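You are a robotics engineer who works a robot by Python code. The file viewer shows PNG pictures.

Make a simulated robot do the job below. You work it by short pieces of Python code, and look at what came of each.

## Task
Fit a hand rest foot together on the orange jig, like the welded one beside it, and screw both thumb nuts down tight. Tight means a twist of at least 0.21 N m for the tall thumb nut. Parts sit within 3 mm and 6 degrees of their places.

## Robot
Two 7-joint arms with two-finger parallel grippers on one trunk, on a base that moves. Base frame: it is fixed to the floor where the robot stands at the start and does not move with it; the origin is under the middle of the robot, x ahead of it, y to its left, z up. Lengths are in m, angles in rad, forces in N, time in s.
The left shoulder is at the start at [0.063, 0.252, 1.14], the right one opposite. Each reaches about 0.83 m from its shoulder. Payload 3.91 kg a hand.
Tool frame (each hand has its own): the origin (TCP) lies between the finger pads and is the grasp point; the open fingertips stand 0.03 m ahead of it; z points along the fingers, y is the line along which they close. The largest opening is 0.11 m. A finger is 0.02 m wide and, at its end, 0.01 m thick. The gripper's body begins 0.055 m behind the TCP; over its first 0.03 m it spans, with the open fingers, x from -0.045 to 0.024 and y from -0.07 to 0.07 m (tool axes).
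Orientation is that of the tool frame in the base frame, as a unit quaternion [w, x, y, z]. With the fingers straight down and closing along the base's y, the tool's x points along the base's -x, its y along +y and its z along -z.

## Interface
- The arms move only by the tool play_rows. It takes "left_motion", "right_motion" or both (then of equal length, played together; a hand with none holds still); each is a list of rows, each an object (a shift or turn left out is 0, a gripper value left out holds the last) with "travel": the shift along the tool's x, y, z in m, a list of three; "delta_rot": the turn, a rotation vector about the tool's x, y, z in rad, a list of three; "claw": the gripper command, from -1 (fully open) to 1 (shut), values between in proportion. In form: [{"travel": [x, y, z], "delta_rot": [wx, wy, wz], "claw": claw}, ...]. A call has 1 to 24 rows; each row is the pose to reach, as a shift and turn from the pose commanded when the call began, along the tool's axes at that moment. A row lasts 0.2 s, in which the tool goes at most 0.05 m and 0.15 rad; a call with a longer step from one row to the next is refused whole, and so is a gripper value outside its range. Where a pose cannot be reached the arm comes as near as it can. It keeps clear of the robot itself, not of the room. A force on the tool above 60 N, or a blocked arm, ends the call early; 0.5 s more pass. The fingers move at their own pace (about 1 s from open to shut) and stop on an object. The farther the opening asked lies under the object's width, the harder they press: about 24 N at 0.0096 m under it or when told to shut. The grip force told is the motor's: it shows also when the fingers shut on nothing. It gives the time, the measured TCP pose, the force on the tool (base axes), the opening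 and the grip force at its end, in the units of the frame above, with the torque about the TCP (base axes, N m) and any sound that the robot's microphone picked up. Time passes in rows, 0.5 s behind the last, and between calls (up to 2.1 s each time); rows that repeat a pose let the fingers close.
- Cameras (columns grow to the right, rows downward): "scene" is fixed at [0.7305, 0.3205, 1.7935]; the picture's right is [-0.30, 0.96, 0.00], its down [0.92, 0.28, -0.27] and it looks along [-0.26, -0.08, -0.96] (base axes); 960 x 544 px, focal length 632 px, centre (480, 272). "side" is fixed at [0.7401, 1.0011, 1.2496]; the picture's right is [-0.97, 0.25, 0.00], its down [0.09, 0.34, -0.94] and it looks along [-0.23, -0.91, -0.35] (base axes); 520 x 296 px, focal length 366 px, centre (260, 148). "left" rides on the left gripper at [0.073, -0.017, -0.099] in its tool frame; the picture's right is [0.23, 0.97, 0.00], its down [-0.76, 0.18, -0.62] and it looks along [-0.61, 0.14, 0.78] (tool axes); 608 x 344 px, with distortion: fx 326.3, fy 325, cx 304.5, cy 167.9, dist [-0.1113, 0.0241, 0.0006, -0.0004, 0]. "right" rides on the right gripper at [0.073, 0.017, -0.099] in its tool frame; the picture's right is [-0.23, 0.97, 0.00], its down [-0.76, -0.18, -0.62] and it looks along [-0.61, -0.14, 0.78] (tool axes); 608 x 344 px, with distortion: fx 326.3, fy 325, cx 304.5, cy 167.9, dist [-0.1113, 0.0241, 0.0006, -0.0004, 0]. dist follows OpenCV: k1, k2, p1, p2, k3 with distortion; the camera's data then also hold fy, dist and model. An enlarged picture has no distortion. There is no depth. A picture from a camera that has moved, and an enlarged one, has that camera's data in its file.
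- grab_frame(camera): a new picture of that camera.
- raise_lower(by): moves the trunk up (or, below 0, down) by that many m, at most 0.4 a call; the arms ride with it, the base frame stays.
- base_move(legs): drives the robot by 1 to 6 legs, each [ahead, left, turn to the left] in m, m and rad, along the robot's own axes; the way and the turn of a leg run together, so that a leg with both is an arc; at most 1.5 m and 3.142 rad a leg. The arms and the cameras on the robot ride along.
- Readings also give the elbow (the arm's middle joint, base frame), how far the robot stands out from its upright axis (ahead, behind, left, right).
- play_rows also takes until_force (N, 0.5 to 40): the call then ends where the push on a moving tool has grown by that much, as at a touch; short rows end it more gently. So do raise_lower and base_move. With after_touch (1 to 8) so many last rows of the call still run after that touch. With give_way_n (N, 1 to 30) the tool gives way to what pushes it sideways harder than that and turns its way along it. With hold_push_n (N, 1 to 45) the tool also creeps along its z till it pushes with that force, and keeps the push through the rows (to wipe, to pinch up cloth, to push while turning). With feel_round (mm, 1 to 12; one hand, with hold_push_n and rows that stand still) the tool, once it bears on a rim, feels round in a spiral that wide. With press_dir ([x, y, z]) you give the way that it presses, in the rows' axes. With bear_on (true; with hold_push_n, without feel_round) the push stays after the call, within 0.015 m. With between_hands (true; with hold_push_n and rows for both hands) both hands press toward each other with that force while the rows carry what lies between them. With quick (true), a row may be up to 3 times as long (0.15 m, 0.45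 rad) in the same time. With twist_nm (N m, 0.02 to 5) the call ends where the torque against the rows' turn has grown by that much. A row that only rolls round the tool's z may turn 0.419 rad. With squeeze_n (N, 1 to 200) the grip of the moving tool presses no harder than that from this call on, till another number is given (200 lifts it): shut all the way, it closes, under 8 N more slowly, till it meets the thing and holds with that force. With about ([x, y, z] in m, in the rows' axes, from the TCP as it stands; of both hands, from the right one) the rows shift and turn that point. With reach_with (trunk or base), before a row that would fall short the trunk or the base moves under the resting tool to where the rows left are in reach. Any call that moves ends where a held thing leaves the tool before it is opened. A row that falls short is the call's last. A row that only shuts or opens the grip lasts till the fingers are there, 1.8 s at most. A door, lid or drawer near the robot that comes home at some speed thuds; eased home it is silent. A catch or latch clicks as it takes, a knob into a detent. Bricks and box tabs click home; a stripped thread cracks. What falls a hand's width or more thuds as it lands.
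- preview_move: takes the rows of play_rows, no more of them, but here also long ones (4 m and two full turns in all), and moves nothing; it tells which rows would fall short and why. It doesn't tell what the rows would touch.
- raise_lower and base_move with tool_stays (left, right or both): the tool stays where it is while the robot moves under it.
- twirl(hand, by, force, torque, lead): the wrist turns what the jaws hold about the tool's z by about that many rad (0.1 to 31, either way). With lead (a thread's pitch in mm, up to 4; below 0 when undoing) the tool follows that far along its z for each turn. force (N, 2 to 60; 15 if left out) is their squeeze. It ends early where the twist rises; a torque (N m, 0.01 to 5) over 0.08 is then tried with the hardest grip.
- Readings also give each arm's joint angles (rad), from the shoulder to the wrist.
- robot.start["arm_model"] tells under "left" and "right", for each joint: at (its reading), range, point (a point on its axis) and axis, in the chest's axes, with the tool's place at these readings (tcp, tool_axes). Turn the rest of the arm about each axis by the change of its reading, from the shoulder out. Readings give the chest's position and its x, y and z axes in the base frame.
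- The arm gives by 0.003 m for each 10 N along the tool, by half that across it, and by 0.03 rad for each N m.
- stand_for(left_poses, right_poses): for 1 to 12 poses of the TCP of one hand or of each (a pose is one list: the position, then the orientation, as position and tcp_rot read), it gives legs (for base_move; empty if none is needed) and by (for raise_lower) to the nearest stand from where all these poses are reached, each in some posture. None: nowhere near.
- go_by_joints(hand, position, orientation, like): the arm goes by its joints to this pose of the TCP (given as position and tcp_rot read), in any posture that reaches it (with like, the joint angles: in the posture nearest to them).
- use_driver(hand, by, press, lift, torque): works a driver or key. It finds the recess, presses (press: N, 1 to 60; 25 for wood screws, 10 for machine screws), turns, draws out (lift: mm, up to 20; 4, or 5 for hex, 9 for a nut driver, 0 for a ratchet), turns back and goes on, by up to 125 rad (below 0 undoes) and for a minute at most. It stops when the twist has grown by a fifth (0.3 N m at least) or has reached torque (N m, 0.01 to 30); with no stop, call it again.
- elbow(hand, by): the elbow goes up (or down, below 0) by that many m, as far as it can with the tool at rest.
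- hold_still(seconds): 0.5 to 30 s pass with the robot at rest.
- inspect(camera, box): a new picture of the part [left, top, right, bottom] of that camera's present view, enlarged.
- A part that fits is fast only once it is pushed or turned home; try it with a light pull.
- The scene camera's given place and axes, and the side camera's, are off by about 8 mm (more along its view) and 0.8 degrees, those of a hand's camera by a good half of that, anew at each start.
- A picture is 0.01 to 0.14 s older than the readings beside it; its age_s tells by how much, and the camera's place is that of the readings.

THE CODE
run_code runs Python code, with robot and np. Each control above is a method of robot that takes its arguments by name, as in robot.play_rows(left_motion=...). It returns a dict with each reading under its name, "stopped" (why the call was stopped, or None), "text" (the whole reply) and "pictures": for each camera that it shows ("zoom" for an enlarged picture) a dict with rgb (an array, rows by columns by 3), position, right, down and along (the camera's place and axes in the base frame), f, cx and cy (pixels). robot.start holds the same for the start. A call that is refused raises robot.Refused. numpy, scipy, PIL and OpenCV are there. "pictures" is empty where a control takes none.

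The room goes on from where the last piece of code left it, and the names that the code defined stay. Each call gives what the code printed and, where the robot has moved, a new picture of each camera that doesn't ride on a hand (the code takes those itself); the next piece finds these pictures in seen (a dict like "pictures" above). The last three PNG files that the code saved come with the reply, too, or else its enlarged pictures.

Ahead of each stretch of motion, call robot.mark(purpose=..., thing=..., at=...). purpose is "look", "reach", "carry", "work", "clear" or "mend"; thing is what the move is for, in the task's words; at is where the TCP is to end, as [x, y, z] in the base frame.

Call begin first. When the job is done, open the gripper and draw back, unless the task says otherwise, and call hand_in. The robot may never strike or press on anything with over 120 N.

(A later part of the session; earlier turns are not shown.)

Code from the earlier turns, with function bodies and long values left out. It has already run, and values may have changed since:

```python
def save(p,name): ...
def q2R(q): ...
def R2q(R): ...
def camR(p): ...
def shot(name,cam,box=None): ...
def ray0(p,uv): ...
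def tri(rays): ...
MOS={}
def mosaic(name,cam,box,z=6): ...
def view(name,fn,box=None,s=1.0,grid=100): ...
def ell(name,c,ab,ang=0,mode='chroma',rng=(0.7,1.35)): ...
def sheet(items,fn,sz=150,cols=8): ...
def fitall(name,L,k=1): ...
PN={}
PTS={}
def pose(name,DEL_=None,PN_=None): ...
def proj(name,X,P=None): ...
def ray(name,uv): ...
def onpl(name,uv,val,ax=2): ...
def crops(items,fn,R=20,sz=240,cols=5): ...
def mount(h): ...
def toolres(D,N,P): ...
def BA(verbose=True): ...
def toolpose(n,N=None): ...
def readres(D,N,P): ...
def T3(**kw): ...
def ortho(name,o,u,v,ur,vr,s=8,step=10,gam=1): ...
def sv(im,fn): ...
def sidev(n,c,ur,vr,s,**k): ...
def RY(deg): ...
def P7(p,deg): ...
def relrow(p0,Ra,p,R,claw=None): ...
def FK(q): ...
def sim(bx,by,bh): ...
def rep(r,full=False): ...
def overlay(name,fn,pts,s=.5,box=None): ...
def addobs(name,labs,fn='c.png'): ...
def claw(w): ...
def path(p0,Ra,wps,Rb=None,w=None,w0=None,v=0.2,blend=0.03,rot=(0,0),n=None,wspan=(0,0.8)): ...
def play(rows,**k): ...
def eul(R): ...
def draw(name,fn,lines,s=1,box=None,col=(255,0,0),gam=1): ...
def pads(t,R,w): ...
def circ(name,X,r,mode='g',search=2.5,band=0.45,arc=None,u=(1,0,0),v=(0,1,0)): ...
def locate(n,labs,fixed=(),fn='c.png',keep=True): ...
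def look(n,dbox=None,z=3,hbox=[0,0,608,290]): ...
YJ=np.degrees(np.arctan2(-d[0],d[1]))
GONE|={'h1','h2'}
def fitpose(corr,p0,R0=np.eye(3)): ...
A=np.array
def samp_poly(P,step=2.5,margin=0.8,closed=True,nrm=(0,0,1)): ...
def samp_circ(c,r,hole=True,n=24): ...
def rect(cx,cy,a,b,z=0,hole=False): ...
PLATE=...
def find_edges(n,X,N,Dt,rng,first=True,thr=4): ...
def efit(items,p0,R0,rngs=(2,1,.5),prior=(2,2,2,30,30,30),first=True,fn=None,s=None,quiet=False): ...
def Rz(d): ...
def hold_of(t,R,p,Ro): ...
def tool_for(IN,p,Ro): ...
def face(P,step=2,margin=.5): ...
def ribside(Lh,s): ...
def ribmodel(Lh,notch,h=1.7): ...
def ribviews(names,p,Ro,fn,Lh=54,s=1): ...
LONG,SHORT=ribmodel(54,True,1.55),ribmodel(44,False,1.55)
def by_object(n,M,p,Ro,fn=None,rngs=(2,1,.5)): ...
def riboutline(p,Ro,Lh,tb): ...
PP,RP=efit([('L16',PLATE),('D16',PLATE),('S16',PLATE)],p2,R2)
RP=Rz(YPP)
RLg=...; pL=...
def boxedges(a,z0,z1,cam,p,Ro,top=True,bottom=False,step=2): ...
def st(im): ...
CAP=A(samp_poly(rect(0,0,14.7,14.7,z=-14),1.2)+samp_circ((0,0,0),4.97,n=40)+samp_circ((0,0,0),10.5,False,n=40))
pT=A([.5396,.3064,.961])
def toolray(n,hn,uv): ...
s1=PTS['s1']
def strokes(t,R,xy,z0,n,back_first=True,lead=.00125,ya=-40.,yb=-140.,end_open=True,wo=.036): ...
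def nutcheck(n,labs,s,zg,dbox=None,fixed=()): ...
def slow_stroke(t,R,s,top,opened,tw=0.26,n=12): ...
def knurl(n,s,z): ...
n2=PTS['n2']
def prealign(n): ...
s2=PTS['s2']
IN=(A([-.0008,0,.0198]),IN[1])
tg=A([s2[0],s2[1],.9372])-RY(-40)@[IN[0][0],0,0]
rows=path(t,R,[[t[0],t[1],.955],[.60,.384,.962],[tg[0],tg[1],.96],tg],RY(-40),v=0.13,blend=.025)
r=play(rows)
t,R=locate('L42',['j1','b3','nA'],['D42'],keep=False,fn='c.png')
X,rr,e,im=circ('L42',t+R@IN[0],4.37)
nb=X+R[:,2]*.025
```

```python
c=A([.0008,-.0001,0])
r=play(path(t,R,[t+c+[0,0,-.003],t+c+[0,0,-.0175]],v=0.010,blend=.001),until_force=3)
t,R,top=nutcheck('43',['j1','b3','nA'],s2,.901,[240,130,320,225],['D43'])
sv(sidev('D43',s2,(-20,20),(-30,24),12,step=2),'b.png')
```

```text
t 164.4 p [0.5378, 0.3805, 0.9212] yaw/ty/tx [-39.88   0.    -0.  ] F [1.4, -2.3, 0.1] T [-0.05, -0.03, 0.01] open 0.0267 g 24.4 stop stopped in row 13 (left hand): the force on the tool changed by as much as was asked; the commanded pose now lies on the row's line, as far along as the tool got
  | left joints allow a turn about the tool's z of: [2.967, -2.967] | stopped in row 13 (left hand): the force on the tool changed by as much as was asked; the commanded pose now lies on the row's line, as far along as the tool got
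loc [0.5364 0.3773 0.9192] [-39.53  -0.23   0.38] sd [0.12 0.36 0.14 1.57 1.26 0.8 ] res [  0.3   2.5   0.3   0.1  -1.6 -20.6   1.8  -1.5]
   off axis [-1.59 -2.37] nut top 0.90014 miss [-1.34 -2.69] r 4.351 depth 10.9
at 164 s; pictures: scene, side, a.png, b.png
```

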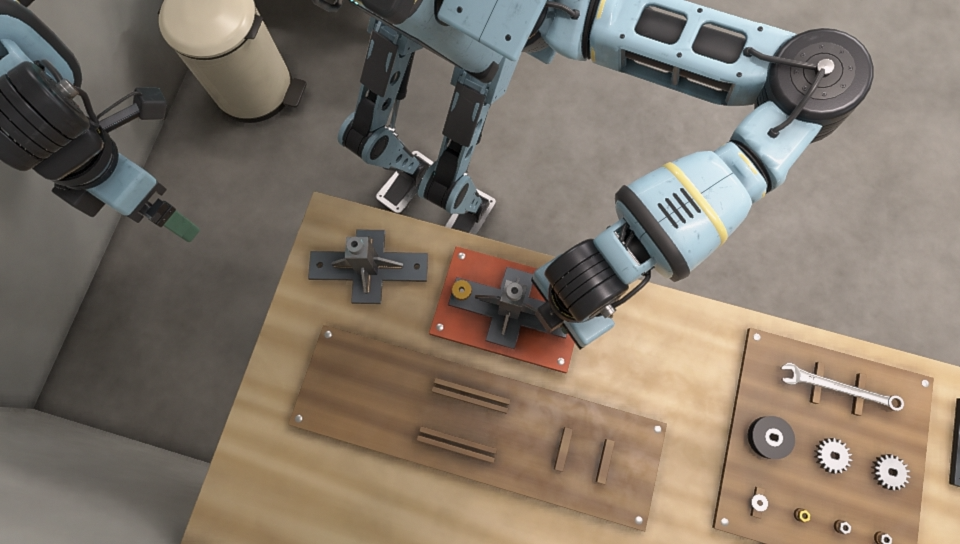

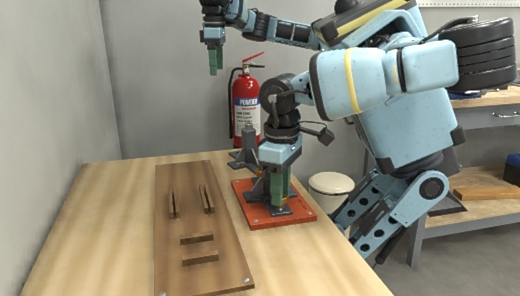

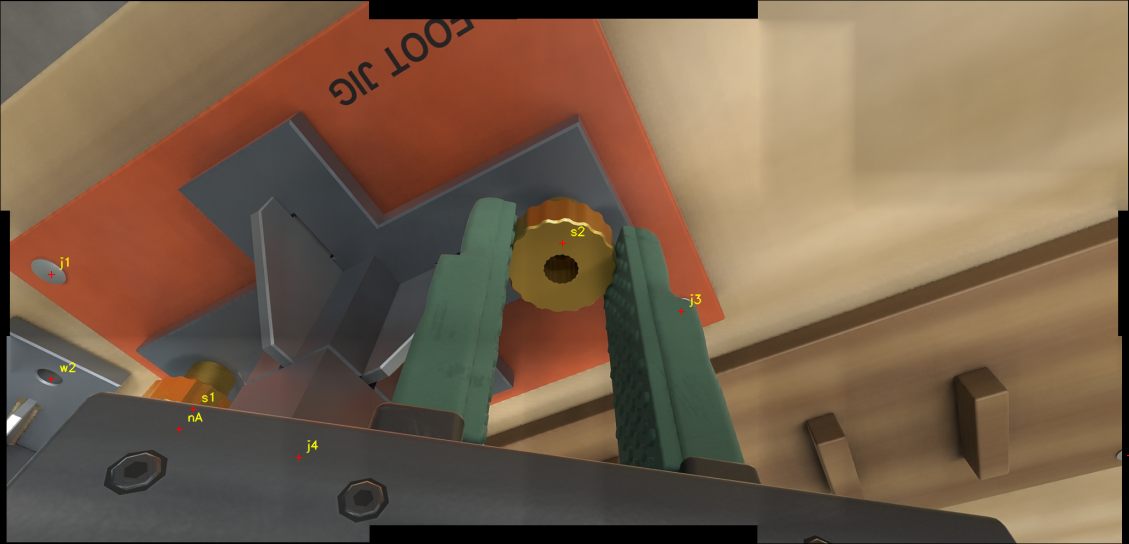

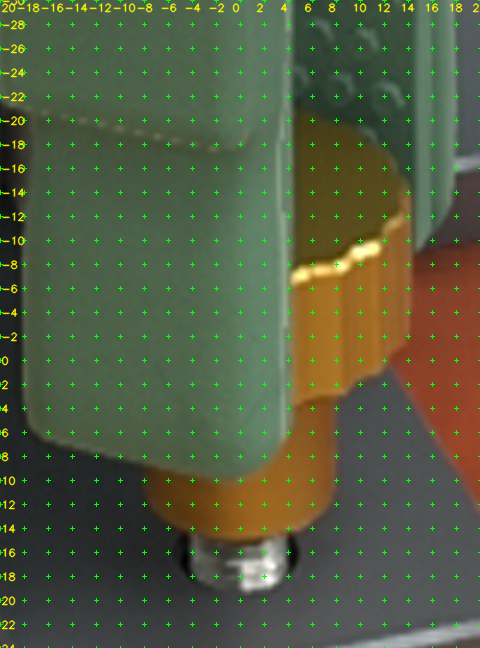

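```python
t,R,top=nutcheck('43',['j1','w2'],s2,.901,[240,130,320,225],['D43'])
assert np.linalg.norm((t-s2)[:2])<.002
R=RY(-40);rows=[];off=A([.0008,0,0])
for f in(0,.1,.25,.4,.55,.7,.85,1):
    d=(RY(-40-100*f)-R)@off+A([.0002,-.0003,-.0007-.00035*f])
    rows.append({'travel':[float(v) for v in R.T@d],'delta_rot':[0,0,1.7453*f],'claw':1})
rows.append(dict(rows[-1],claw=claw(.036)))
robot.mark(purpose='work',thing='second thumb nut',at=[float(s2[0]),float(s2[1]),0.9165])
r=play(rows,twist_nm=0.15)
look('44',[240,130,320,225]);sv(sidev('D44',s2,(-20,20),(-30,24),12,step=2),'b.png')
```

```text
loc [0.538  0.3805 0.9205] [-40.02   0.02  -0.02] sd [0.12 0.34 0.2  0.51 1.21 0.67] res [ 0.3 -0.6 -0.1  0.3  0.9  0.2  0.1  0.4]
   off axis [-0.13  0.68] nut top 0.90129 miss [0.19 0.37] r 4.406 depth 10.8
t 166.8 p [0.5418, 0.3791, 0.9198] yaw/ty/tx [-140.23    0.     -0.  ] F [0.2, 0.4, 0.3] T [0.02, -0.06, 0.01] open 0.0357 g 0.0 stop None
  | left joints allow a turn about the tool's z of: [1.222, -4.712]
at 167 s; pictures: scene, side, a.png, b.png
```

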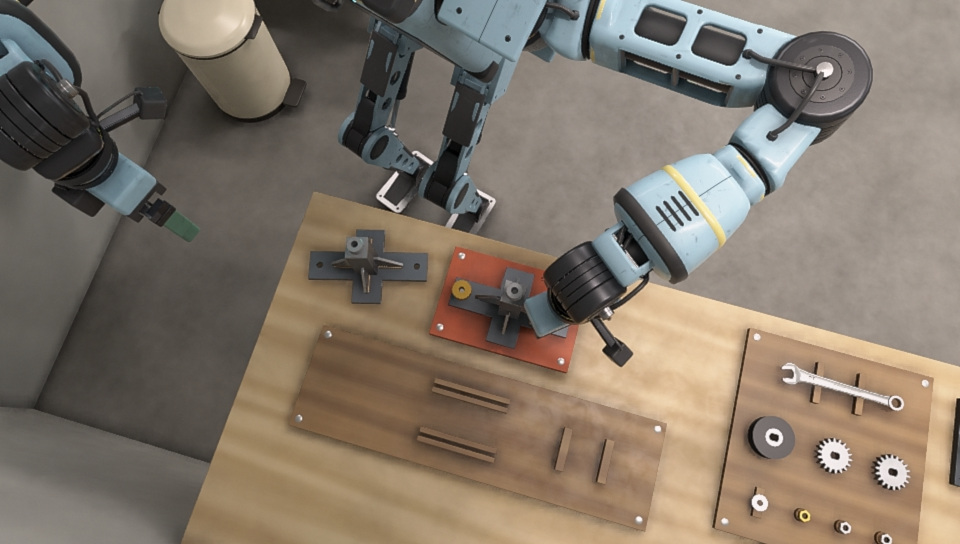

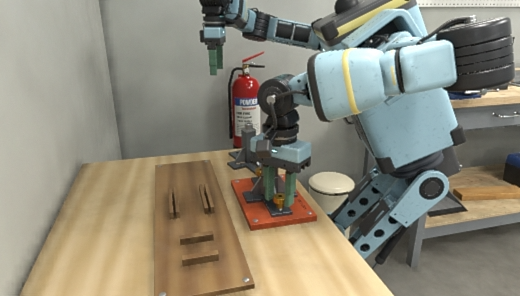

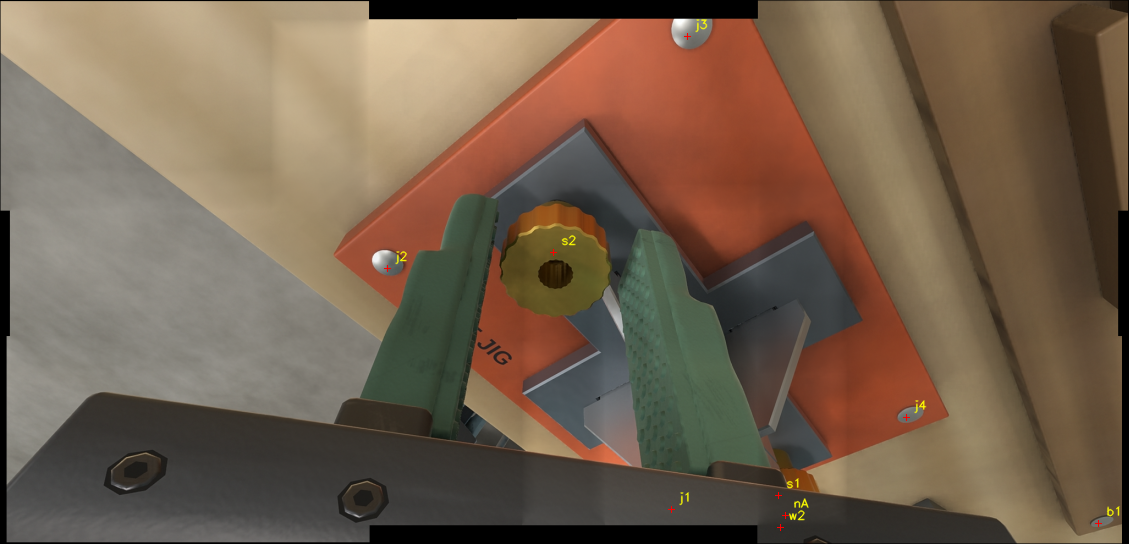

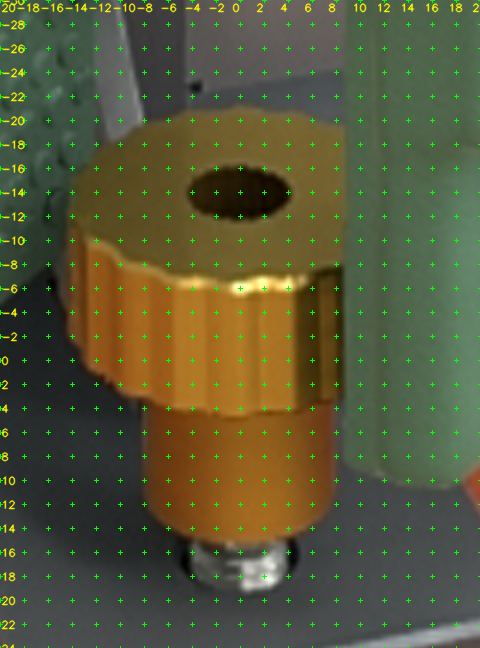

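```python
def check2(n,top):
    t,R,tp=nutcheck(n,['j2','j4','b1'],s2,top,[240,130,320,225],['D'+n])
    X,rr,e,im=circ('D'+n,A([s2[0],s2[1],top]),4.37,search=2.5);o,d=ray('D'+n,proj('D'+n,X));k=(s2[:2]-o[:2])@d[:2]/(d[:2]@d[:2]);ts=(o+k*d)[2];print('   side top',ts.round(5))
    return t,RY(eul(R)[0]*.3-140*.7),ts
t,R,top=check2('44',.9008)
for i in range(6):
    assert np.linalg.norm((t-s2)[:2])<.004
    xy=t[:2]+(.8 if i==0 else .4)*(s2[:2]-t[:2]);z0=t[2]+.6*(top+.0203-t[2])
    r=play(strokes(t,R,xy,z0,2),twist_nm=0.2)
    if r['stopped']: break
    last=top;t,R,top=check2('45',top-.0007)
    if top<.8968 or last-top<.0003: break
sv(sidev('D45',s2,(-20,20),(-30,24),12,step=2),'b.png')
```

```text
loc [0.54   0.3798 0.9185] [-140.27   -0.02    0.05] sd [0.07 0.08 0.08 0.37 0.73 0.26] res [ 0.2  0.4 -0.5 -0.8  0.1  0.3  0.  -0.   0.   0.1 -0.4  0.2  0.3  0.1]
   off axis [ 1.95 -0.06] nut top 0.90056 miss [ 0.05 -0.04] r 4.376 depth 12.1
   side top 0.90077
t 173.5 p [0.5392, 0.3812, 0.92] yaw/ty/tx [-140.23    0.11   -0.04] F [0.5, 0.5, -0.2] T [0.03, 0.02, 0.01] open 0.0361 g 0.0 stop None
  | left joints allow a turn about the tool's z of: [1.222, -4.712]
loc [0.5384 0.3806 0.9203] [-140.03    0.11   -0.06] sd [0.07 0.08 0.08 0.37 0.72 0.26] res [ 0.   0.2 -0.6 -0.3  0.3 -0.   0.4 -0.   0.2  0.6 -0.1  0.  -0.   0.1]
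   off axis [0.28 0.71] nut top 0.89991 miss [ 0. -0.] r 4.396 depth 9.6
   side top 0.90012
t 179.9 p [0.5383, 0.38, 0.9193] yaw/ty/tx [-140.23   -0.08   -0.22] F [-0.7, 0.3, -0.2] T [0.02, -0.01, -0.02] open 0.036 g 0.1 stop None
  | left joints allow a turn about the tool's z of: [1.222, -4.712]
loc [0.5379 0.3797 0.9188] [-140.18   -0.07   -0.22] sd [0.07 0.08 0.08 0.37 0.73 0.26] res [ 0.3 -0.2 -0.4  0.3  0.2 -0.2  0.   0.  -0.1  0.2  0.2 -0.1 -0.3  0.2]
   off axis [-0.16 -0.2 ] nut top 0.89928 miss [ 0.04 -0.03] r 4.388 depth 10.5
   side top 0.89948
t 186.4 p [0.5387, 0.3805, 0.9191] yaw/ty/tx [-140.12   -0.08   -0.22] F [0.1, 0.5, 1.1] T [0.05, 0.0, -0.04] open 0.0359 g 0.0 stop None
  | left joints allow a turn about the tool's z of: [1.222, -4.712]
loc [0.5383 0.3801 0.9186] [-140.15   -0.04   -0.17] sd [0.07 0.08 0.08 0.37 0.73 0.25] res [ 0.4 -0.  -0.4 -0.3  0.1  0.2  0.1  0.2 -0.   0.4 -0.2  0.2  0.2 -0.2]
   off axis [0.24 0.18] nut top 0.8986 miss [-0.01  0.01] r 4.38 depth 10.0
   side top 0.89881
t 192.9 p [0.5385, 0.3805, 0.9192] yaw/ty/tx [-140.12   -0.11    0.04] F [0.0, 0.3, 0.1] T [-0.06, 0.01, -0.01] open 0.0357 g 0.0 stop None
  | left joints allow a turn about the tool's z of: [1.222, -4.712]
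loc [0.5382 0.3796 0.918 ] [-140.1    -0.02   -0.01] sd [0.07 0.08 0.08 0.39 0.77 0.27] res [ 0.4 -0.7 -0.6  1.9  0.3 -0.7  0.2 -0.2 -0.3  0.6  0.  -0.4 -0.2  0.6]
   off axis [ 0.07 -0.26] nut top 0.898 miss [-0.02  0.02] r 4.387 depth 10.0
   side top 0.89816
t 199.4 p [0.5384, 0.3796, 0.9194] yaw/ty/tx [-140.12    0.18   -0.19] F [-0.4, -0.6, -0.1] T [0.02, 0.02, -0.05] open 0.0362 g 0.2 stop None
  | left joints allow a turn about the tool's z of: [1.222, -4.712]
loc [0.5376 0.381  0.9181] [-140.11    0.07   -0.19] sd [0.07 0.08 0.08 0.37 0.73 0.26] res [ 0.1 -0.1 -0.6 -0.1  0.3 -0.   0.2  0.3  0.2  0.5 -0.2  0.   0.5 -0.1]
   off axis [-0.51  1.04] nut top 0.89733 miss [ 0. -0.] r 4.391 depth 9.2
   side top 0.89749
t 205.9 p [0.5389, 0.3789, 0.9181] yaw/ty/tx [-139.91   -0.19   -0.18] F [1.2, -0.2, 0.5] T [-0.03, -0.02, 0.02] open 0.0356 g 0.1 stop None
  | left joints allow a turn about the tool's z of: [1.222, -4.712]
loc [0.5381 0.3792 0.9173] [-139.91   -0.16   -0.26] sd [0.07 0.08 0.08 0.38 0.76 0.26] res [ 0.6 -0.2 -0.5 -0.5  0.   0.3 -0.1  0.2  0.6  0.3 -0.5  0.3  0.1  0. ]
   off axis [ 0.05 -0.76] nut top 0.8966 miss [-0.02  0.01] r 4.396 depth 9.3
   side top 0.89683
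at 206 s; pictures: scene, side, a.png, b.png
```

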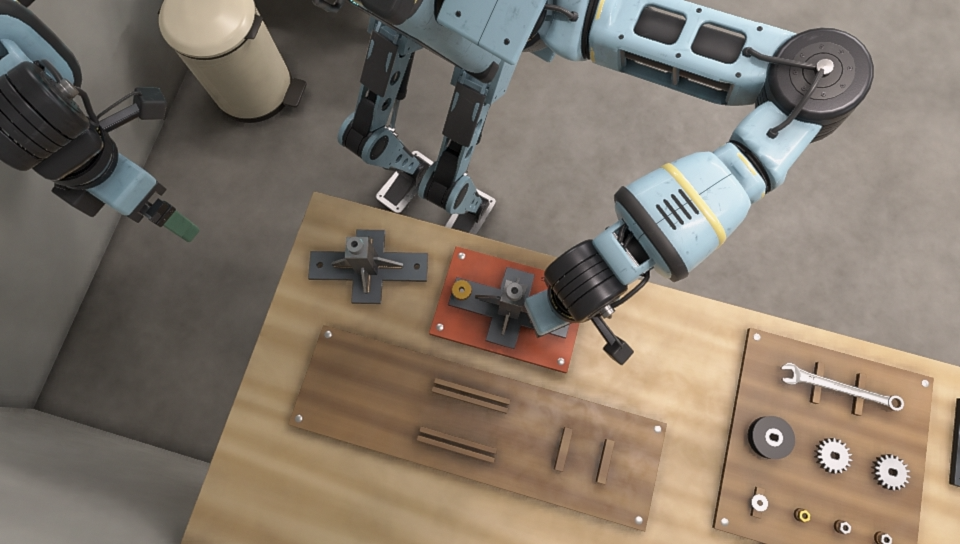

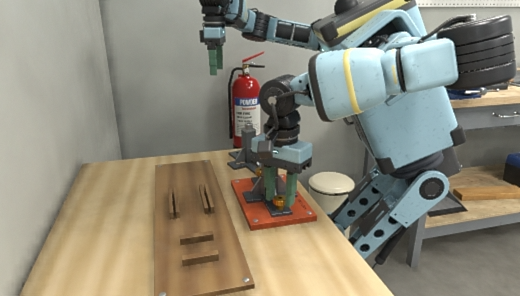

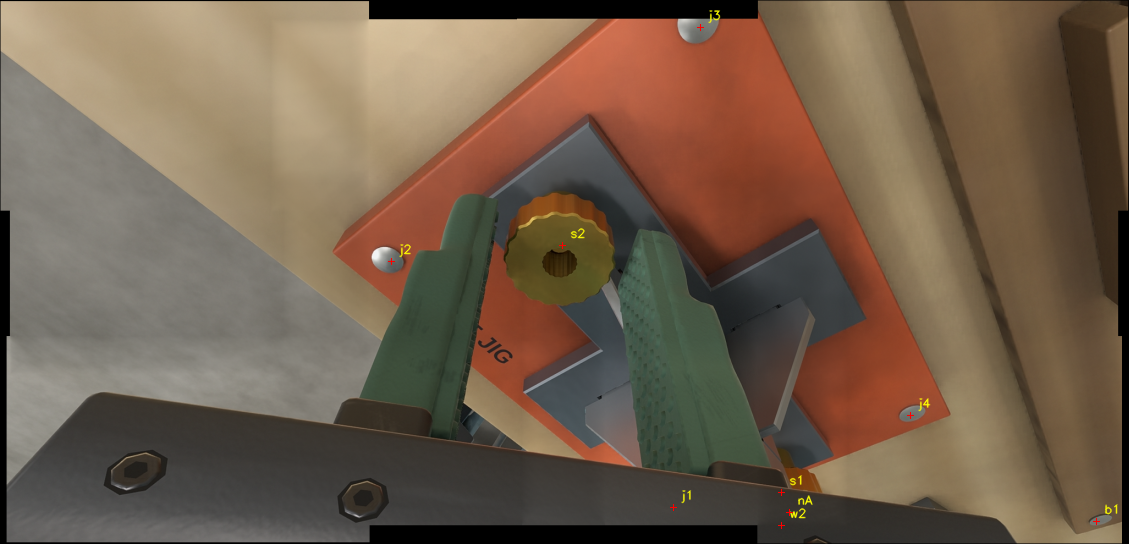

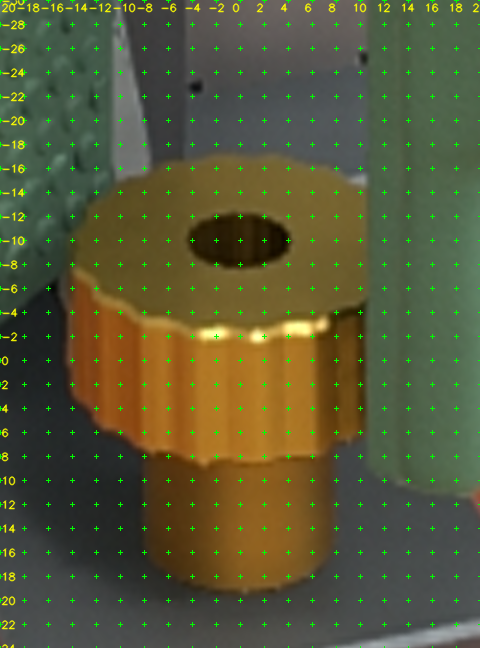

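```python
opened=True
for i in range(4):
    r=slow_stroke(t,R,s2,top,opened,tw=0.33,n=12);opened=False
    if r['stopped'] or r['left_torque'][2]>.1: break
    last=top;t,R,top=check2('46',top-.0003);R=RY(-140)
    if last-top<.00015: break
look('47',[240,130,320,225]);sv(sidev('D47',s2,(-20,20),(-30,24),12,step=2),'b.png')
```

```text
t 207.8 p [0.539, 0.3793, 0.9177] yaw/ty/tx [-39.88  -0.04   0.11] F [-0.9, 0.8, 0.7] T [0.07, 0.02, 0.02] open 0.0264 g 24.2 stop None
  | left joints allow a turn about the tool's z of: [2.967, -2.967]
t 211.1 p [0.5395, 0.3799, 0.918] yaw/ty/tx [-140.01   -0.04   -0.11] F [0.1, -0.6, -2.7] T [0.07, -0.07, -0.01] open 0.0265 g 23.9 stop None
  | left joints allow a turn about the tool's z of: [1.222, -4.712]
loc [0.538  0.3797 0.9166] [-140.02   -0.09   -0.02] sd [0.07 0.08 0.08 0.37 0.73 0.26] res [ 0.1 -0.   0.   0.7 -0.  -0.3 -0.3 -0.2  0.6 -0.  -0.5 -0.2 -0.2 -0. ]
   off axis [-0.03 -0.11] nut top 0.89636 miss [ 0.03 -0.02] r 4.376 depth 9.7
   side top 0.89648
t 214.0 p [0.5385, 0.3797, 0.92] yaw/ty/tx [-39.73  -0.04   0.11] F [-1.7, 0.4, 3.0] T [-0.02, 0.01, 0.03] open 0.027 g 24.0 stop None
  | left joints allow a turn about the tool's z of: [2.967, -2.967]
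t 216.8 p [0.5381, 0.3797, 0.9196] yaw/ty/tx [-140.01    0.     -0.  ] F [-3.4, -0.7, 5.0] T [-0.02, -0.01, -0.01] open 0.027 g 23.8 stop None
  | left joints allow a turn about the tool's z of: [1.222, -4.712]
loc [0.538  0.3797 0.9181] [-139.55   -0.11    0.01] sd [0.07 0.08 0.08 0.37 0.75 0.26] res [ 0.   0.6 -0.2 -0.6  0.1  0.1  0.1 -0.1  0.2  0.3  0.1 -0.1 -0.1 -0. ]
   off axis [-0.08 -0.16] nut top 0.89591 miss [ 0.03 -0.02] r 4.385 depth 7.8
   side top 0.89615
t 219.5 p [0.5386, 0.3801, 0.9147] yaw/ty/tx [-39.77  -0.28  -0.22] F [-0.4, -0.2, 0.0] T [-0.02, 0.0, -0.01] open 0.0273 g 24.4 stop None
  | left joints allow a turn about the tool's z of: [2.967, -2.967]
t 221.9 p [0.5385, 0.3797, 0.9148] yaw/ty/tx [-91.13   0.    -0.16] F [-0.9, 0.8, 0.5] T [0.01, 0.07, -0.23] open 0.0269 g 24.0 stop stopped in row 8 (left hand): the torque grew by the amount asked; the commanded pose is now the measured one
  | left joints allow a turn about the tool's z of: [2.094, -3.84] | stopped in row 8 (left hand): the torque grew by the amount asked; the commanded pose is now the measured one
at 222 s; pictures: scene, side, a.png, b.png
```

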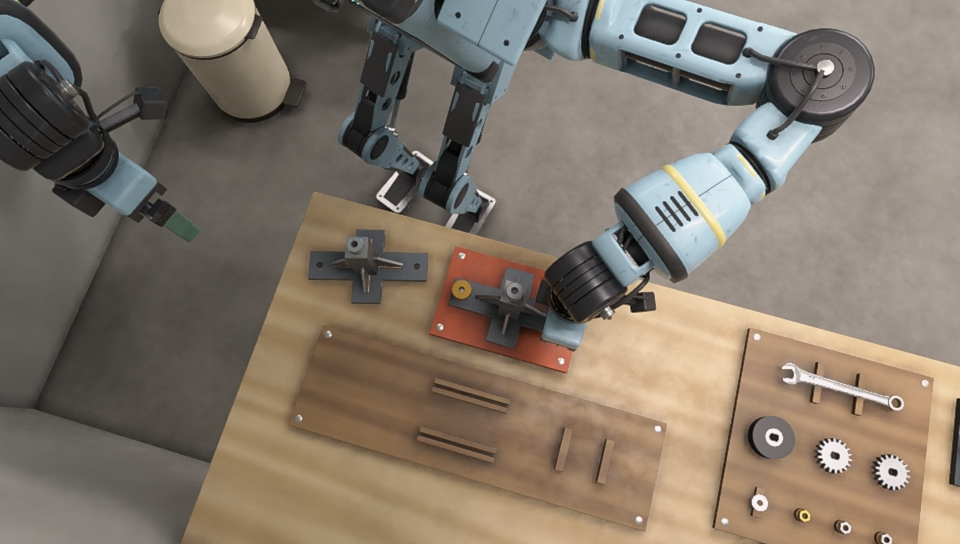

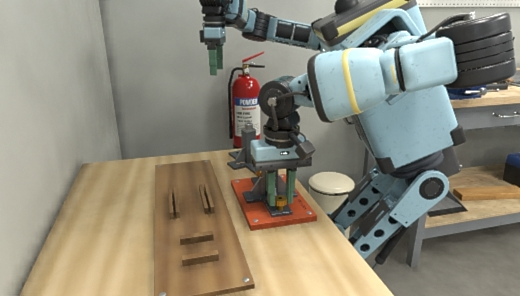

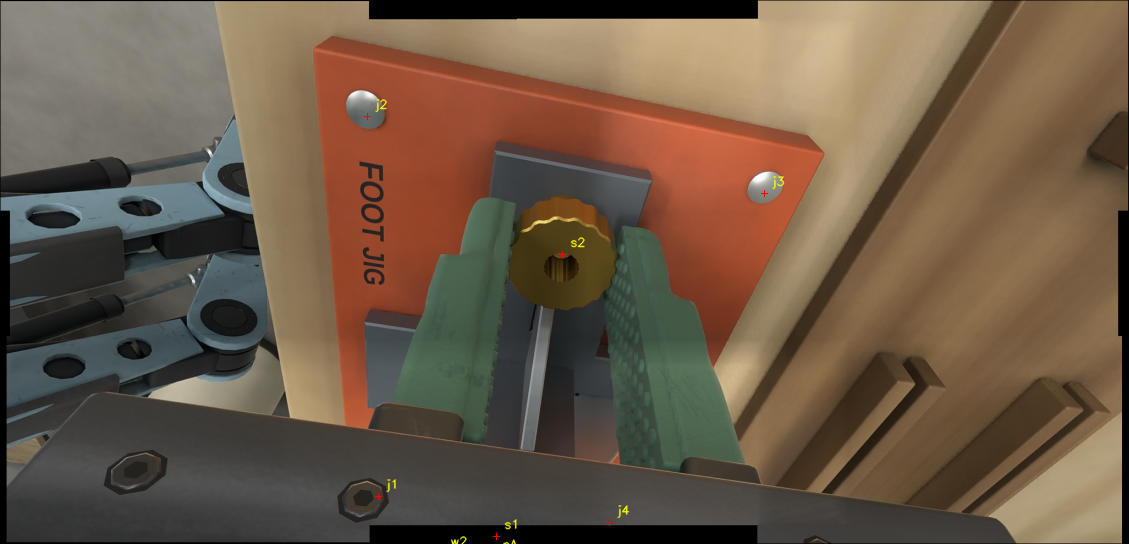

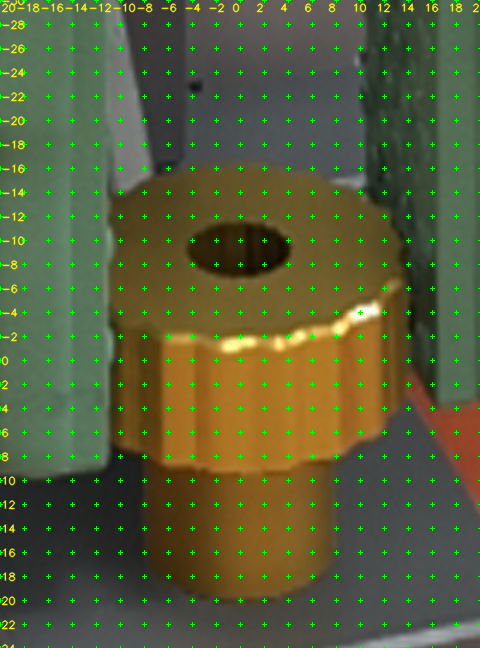

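```python
t,R,top=nutcheck('47',['j2','j3'],s2,.8959,[240,130,320,225],['D47']);print(knurl('L47',s2,top))
r=play([{'travel':[0,0,0],'delta_rot':[0,0,.6*f],'claw':1} for f in np.arange(1,6)/5])
t,R,top=nutcheck('48',['j2','j3'],s2,.8959,[240,130,320,225],['D48']);K2=knurl('L48',s2,top);print(K2)
```

```text
loc [0.5382 0.3799 0.9153] [-91.14   0.1   -0.11] sd [0.06 0.1  0.11 1.28 0.78 0.81] res [ 0.4 -0.2 -0.2  0.2 -0.2  0.3 -0.2  0.2 -0.   0.   0.1  0.1]
   off axis [0.04 0.03] nut top 0.89593 miss [0.01 0.  ] r 4.375 depth 10.6
(np.float64(6.7), np.float64(2.71))
t 223.2 p [0.5386, 0.3798, 0.9148] yaw/ty/tx [-124.56    0.15    0.05] F [-1.5, 1.6, 2.5] T [0.01, 0.04, 0.4] open 0.0269 g 24.4 stop None
  | left joints allow a turn about the tool's z of: [1.396, -4.363]
loc [0.5382 0.38   0.9152] [-124.37    0.09    0.02] sd [0.06 0.09 0.11 1.26 0.72 0.87] res [ 0.3  0.6 -0.  -0.5 -0.  -0.1 -0.2  0.1 -0.3 -0.1  0.1  0.3]
   off axis [0.1  0.13] nut top 0.89594 miss [ 0.01 -0.  ] r 4.38 depth 10.7
(np.float64(5.73), np.float64(3.47))
at 223 s; pictures: scene, side, a.png
```

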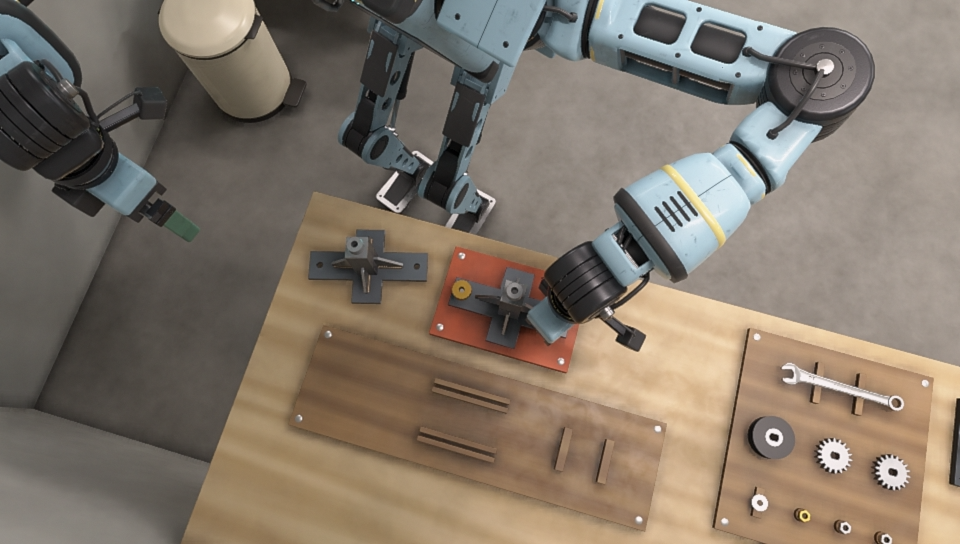

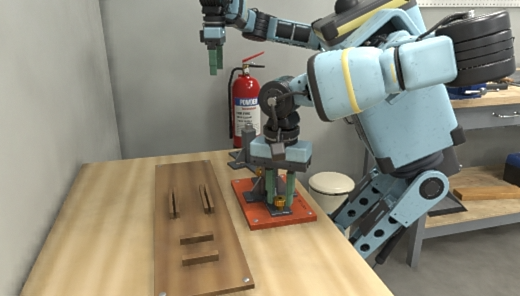

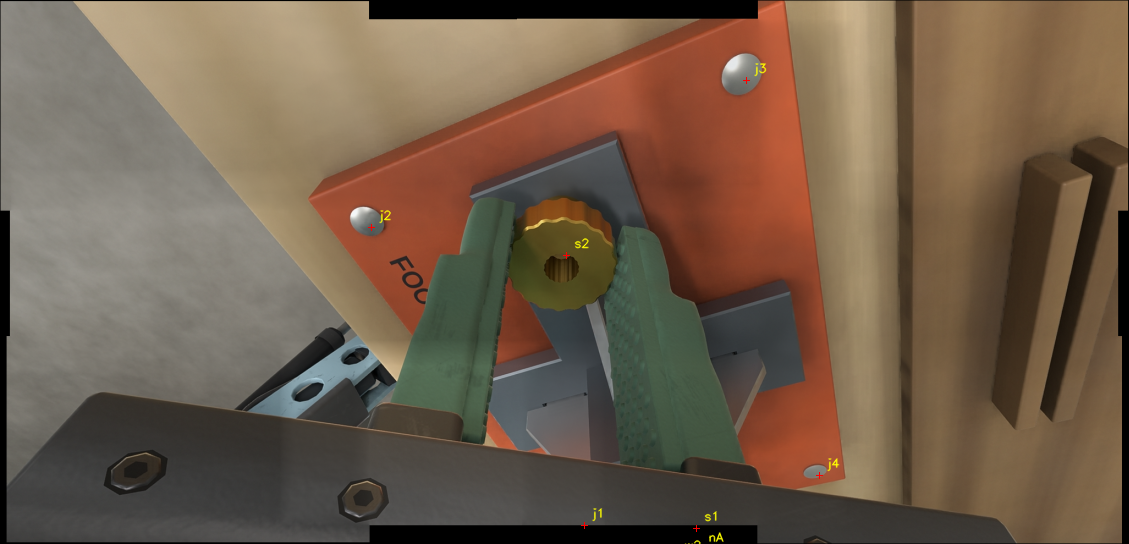

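```python
end=A([.52,.46,1.07])
robot.mark(purpose='clear',thing='second thumb nut',at=[float(x) for x in end])
r=play([{'claw':claw(.040)}])
rows=path(t,R,[[t[0],t[1],1.0],end],RY(-100),w=0.11,w0=.04,wspan=(.4,.95),v=.13,blend=.03,rot=(.04,0));print(len(rows),robot.preview_move(left_motion=rows)['text'])
r=play(rows)
look('49',[145,110,325,296]);mosaic('S49','scene',[280,185,680,535]);view('D49','b.png');view('S49','c.png',s=.5);
```

```text
t 223.8 p [0.5403, 0.3798, 0.9153] yaw/ty/tx [-125.49    0.15    0.05] F [0.2, 0.1, 0.4] T [-0.03, -0.02, 0.03] open 0.0405 g 0.0 stop None
  | left joints allow a turn about the tool's z of: [1.396, -4.363]
11 every row is in reach
t 226.4 p [0.5216, 0.4607, 1.0715] yaw/ty/tx [-100.87    0.09   -0.07] F [0.2, -0.2, -0.9] T [-0.03, 0.06, 0.0] open 0.11 g 0.0 stop None
  | left joints allow a turn about the tool's z of: [1.571, -4.712]
at 226 s; pictures: scene, side, a.png, b.png, c.png
```

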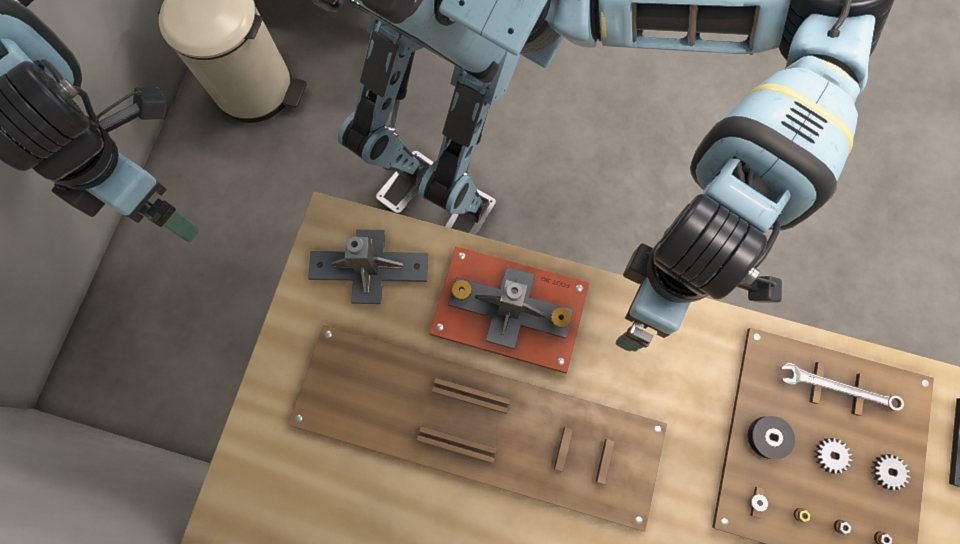

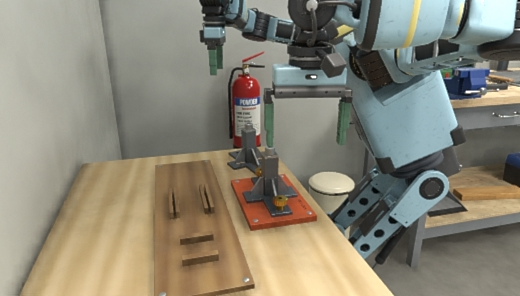

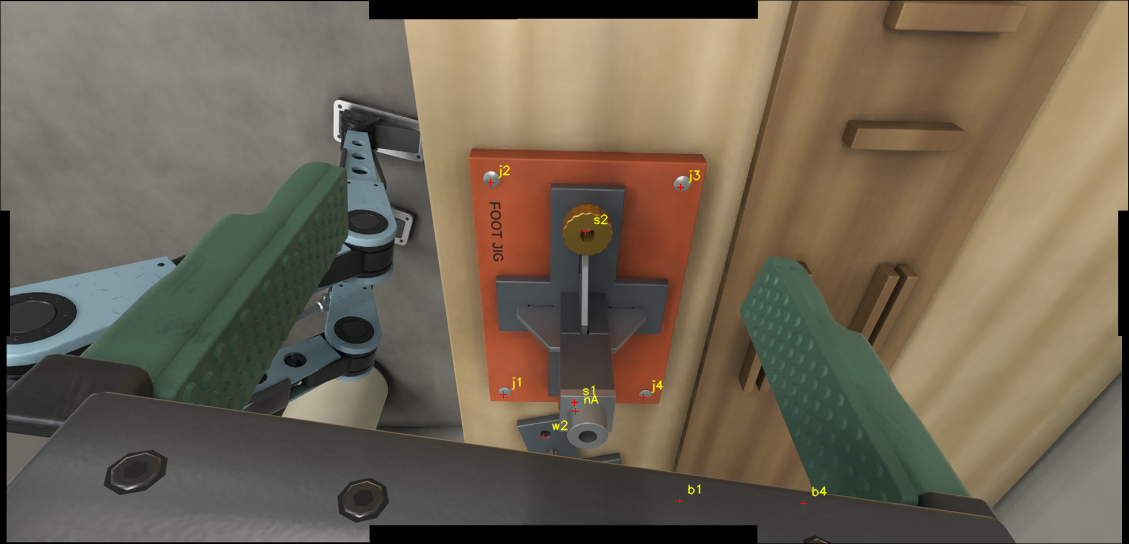

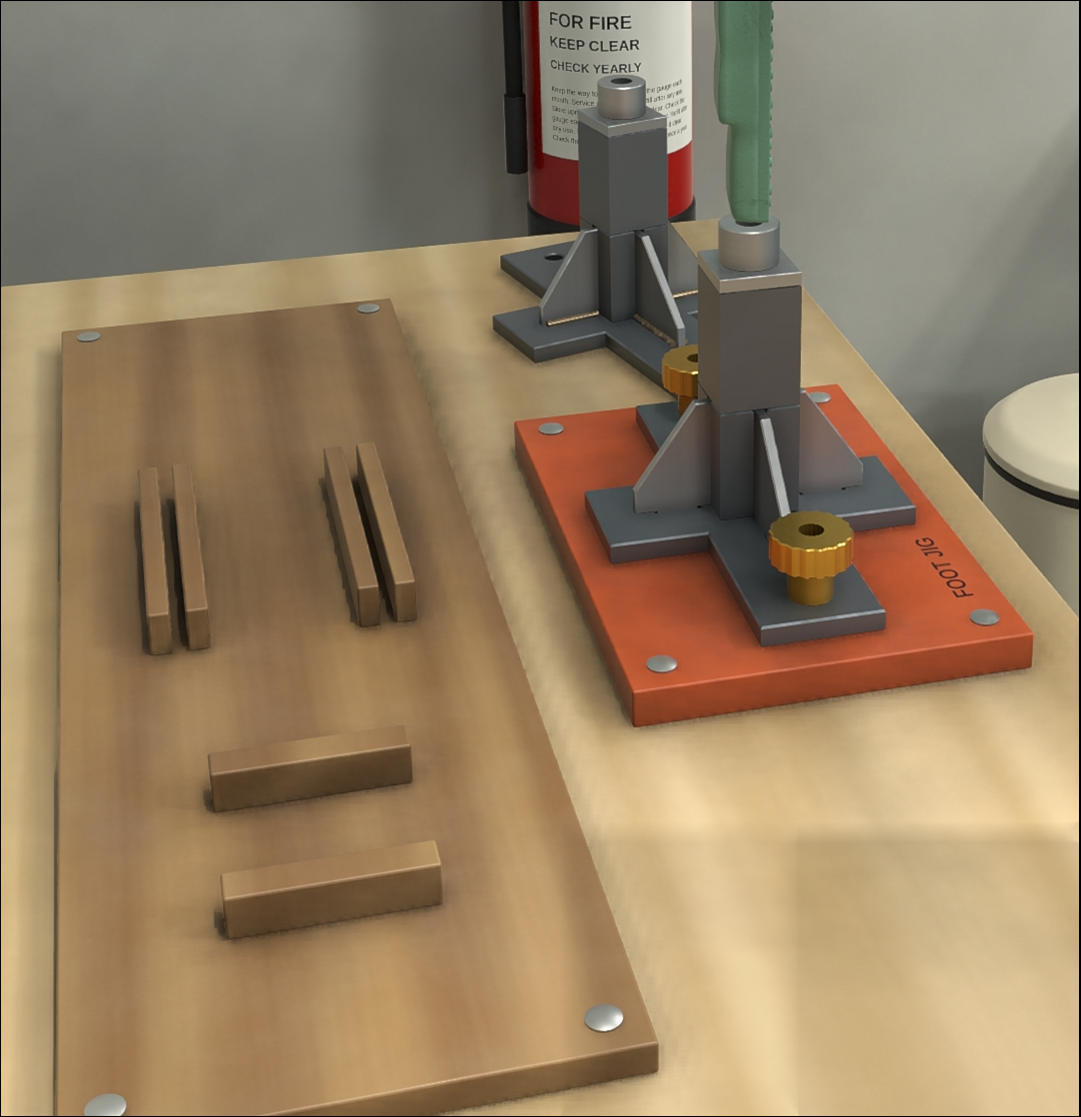

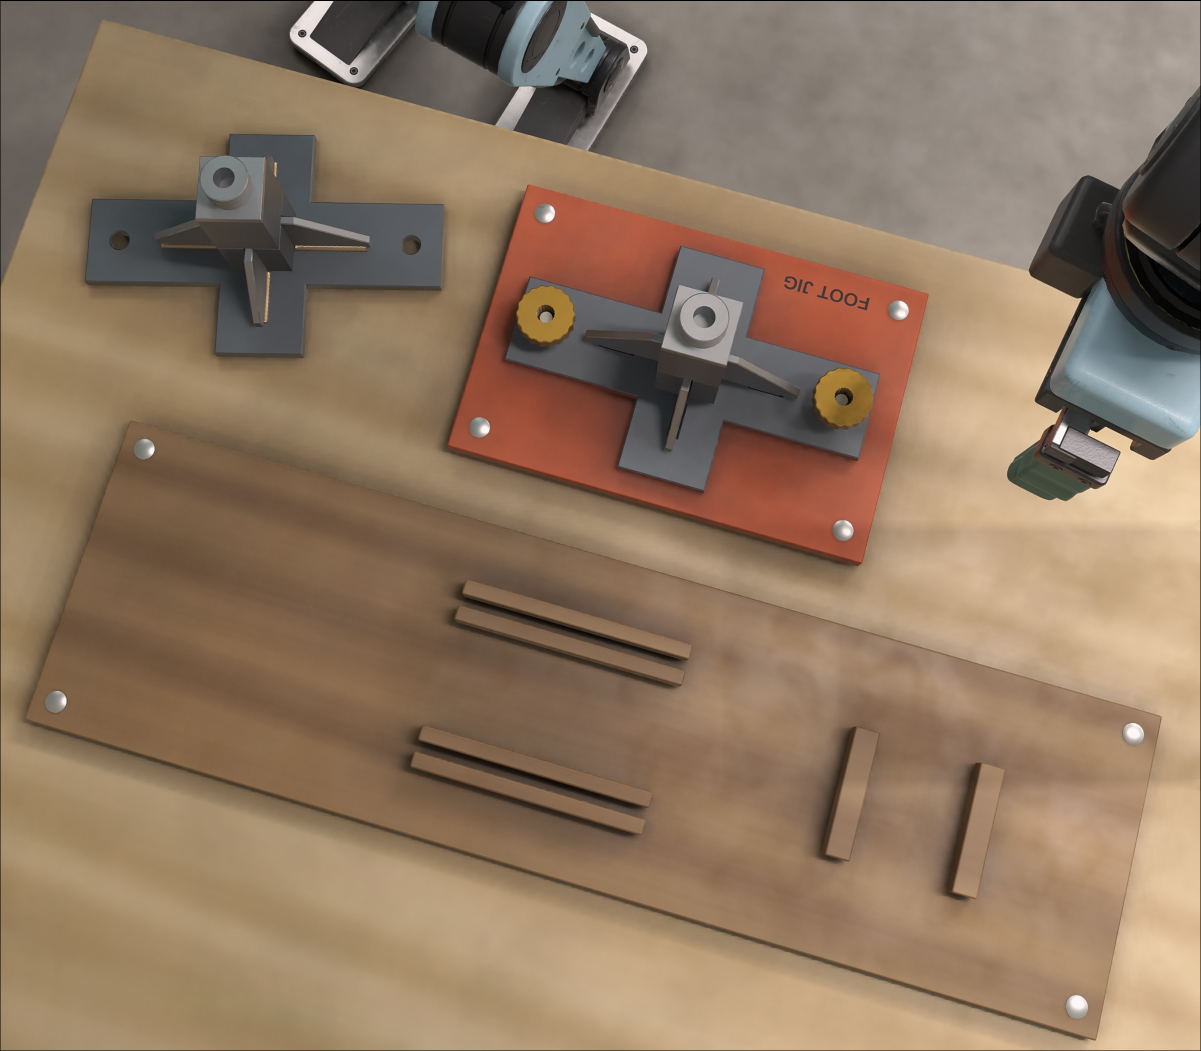

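```python
t,R=locate('L49',['j1','j2','j3','j4'],[],keep=False,fn=None);JC=(PTS['s1']+PTS['s2'])/2;print('jig centre',JC,YJ)
print('plate');efit([('S49',PLATE),('D49',PLATE),('L49',PLATE)],PP,RP)
print('long');efit([('S49',LONG[np.abs(LONG[:,0])>22]),('D49',LONG[(LONG[:,0]>20)&(LONG[:,0]<45)]),('L49',LONG[(LONG[:,0]>20)&(LONG[:,0]<50)])],pL,RLg,rngs=(1.2,.8,.5))
print('short');efit([('S49',SHORT[SHORT[:,0]>22]),('D49',SHORT[SHORT[:,0]>22]),('L49',SHORT[np.abs(SHORT[:,0])>22])],[.5389,.306,.9128],RP,rngs=(1.2,.8,.5))
print('tube');efit([(n,boxedges(15,-46,-1,n,pT,Rz(1),top=False)) for n in('S49','D49','L49')],pT,Rz(1),first=False,rngs=(1.2,.8,.5),prior=(2,2,.2,10,10,30))
print('cap');efit([('S49',CAP),('L49',CAP),('D49',CAP)],[.5397,.3066,.981],Rz(1),rngs=(1.2,.8,.5))
print('welded height',PTS['wb'][2]-PTS['w2'][2],'moved',(circ('S49',PTS['wb'],5)[0]-PTS['wb'])*1000)
for s in(s1,s2): print('nut',(circ('S49',A([s[0],s[1],.8959]),4.37)[0]-s)*1000)
sv(ortho('S49',[JC[0],JC[1],.8959],RP[:,1],RP[:,0],(-100,100),(-65,65),5.5,step=0),'a.png')
```

```text
loc [0.5211 0.4605 1.0699] [-100.94   -0.      0.01] sd [0.24 0.15 0.27 0.83 0.98 0.49] res [-2.  -0.   0.3  0.1 -0.3  0.9  1.5 -0.8]
jig centre [0.5388 0.3058 0.8869] 0.5421255320461053
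plate
efit [0.5391 0.3062 0.8709] [ 0.46 -0.04  0.15] n 515 in 419 med 0.56 sd [0.02 0.02 0.03 0.6  0.82 0.26]
long
efit [0.5393 0.306  0.9133] [90.55 -0.25 -0.3 ] n 260 in 189 med 0.88 sd [0.06 0.13 0.19 4.33 1.85 0.98]
short
efit [0.5393 0.3053 0.9124] [0.35 0.29 1.42] n 200 in 185 med 0.48 sd [0.09 0.11 0.14 3.24 2.79 3.81]
tube
efit [0.5399 0.3065 0.961 ] [ 1.29 -0.04 -0.34] n 117 in 103 med 0.47 sd [0.06 0.08 0.2  2.39 2.15 1.88]
cap
efit [0.54   0.3065 0.981 ] [ 0.29 -0.56  0.33] n 416 in 311 med 0.89 sd [0.02 0.02 0.04 2.27 2.01 2.42]
welded height 0.11010700876252444 moved [-0.0164  0.0263  0.    ]
nut [-0.0082 -0.0062  8.9389]
nut [ 0.0169 -0.0178  9.014 ]
at 226 s; pictures: a.png
```

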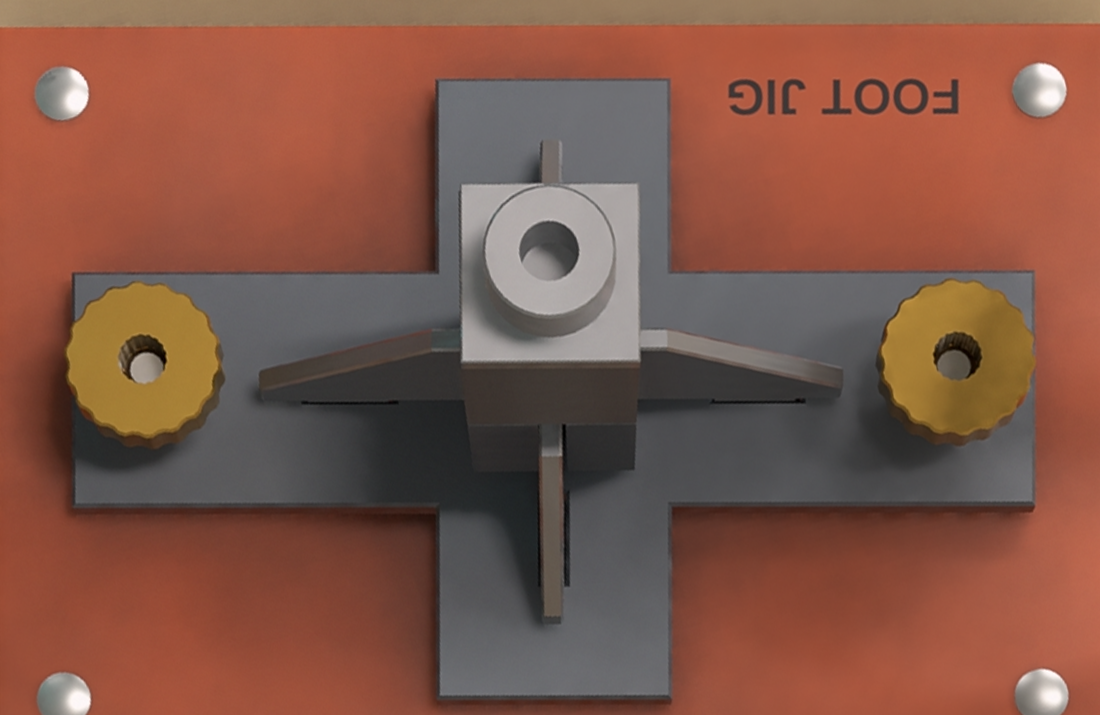

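Request:
hand_in()

```text
Handed in.
```

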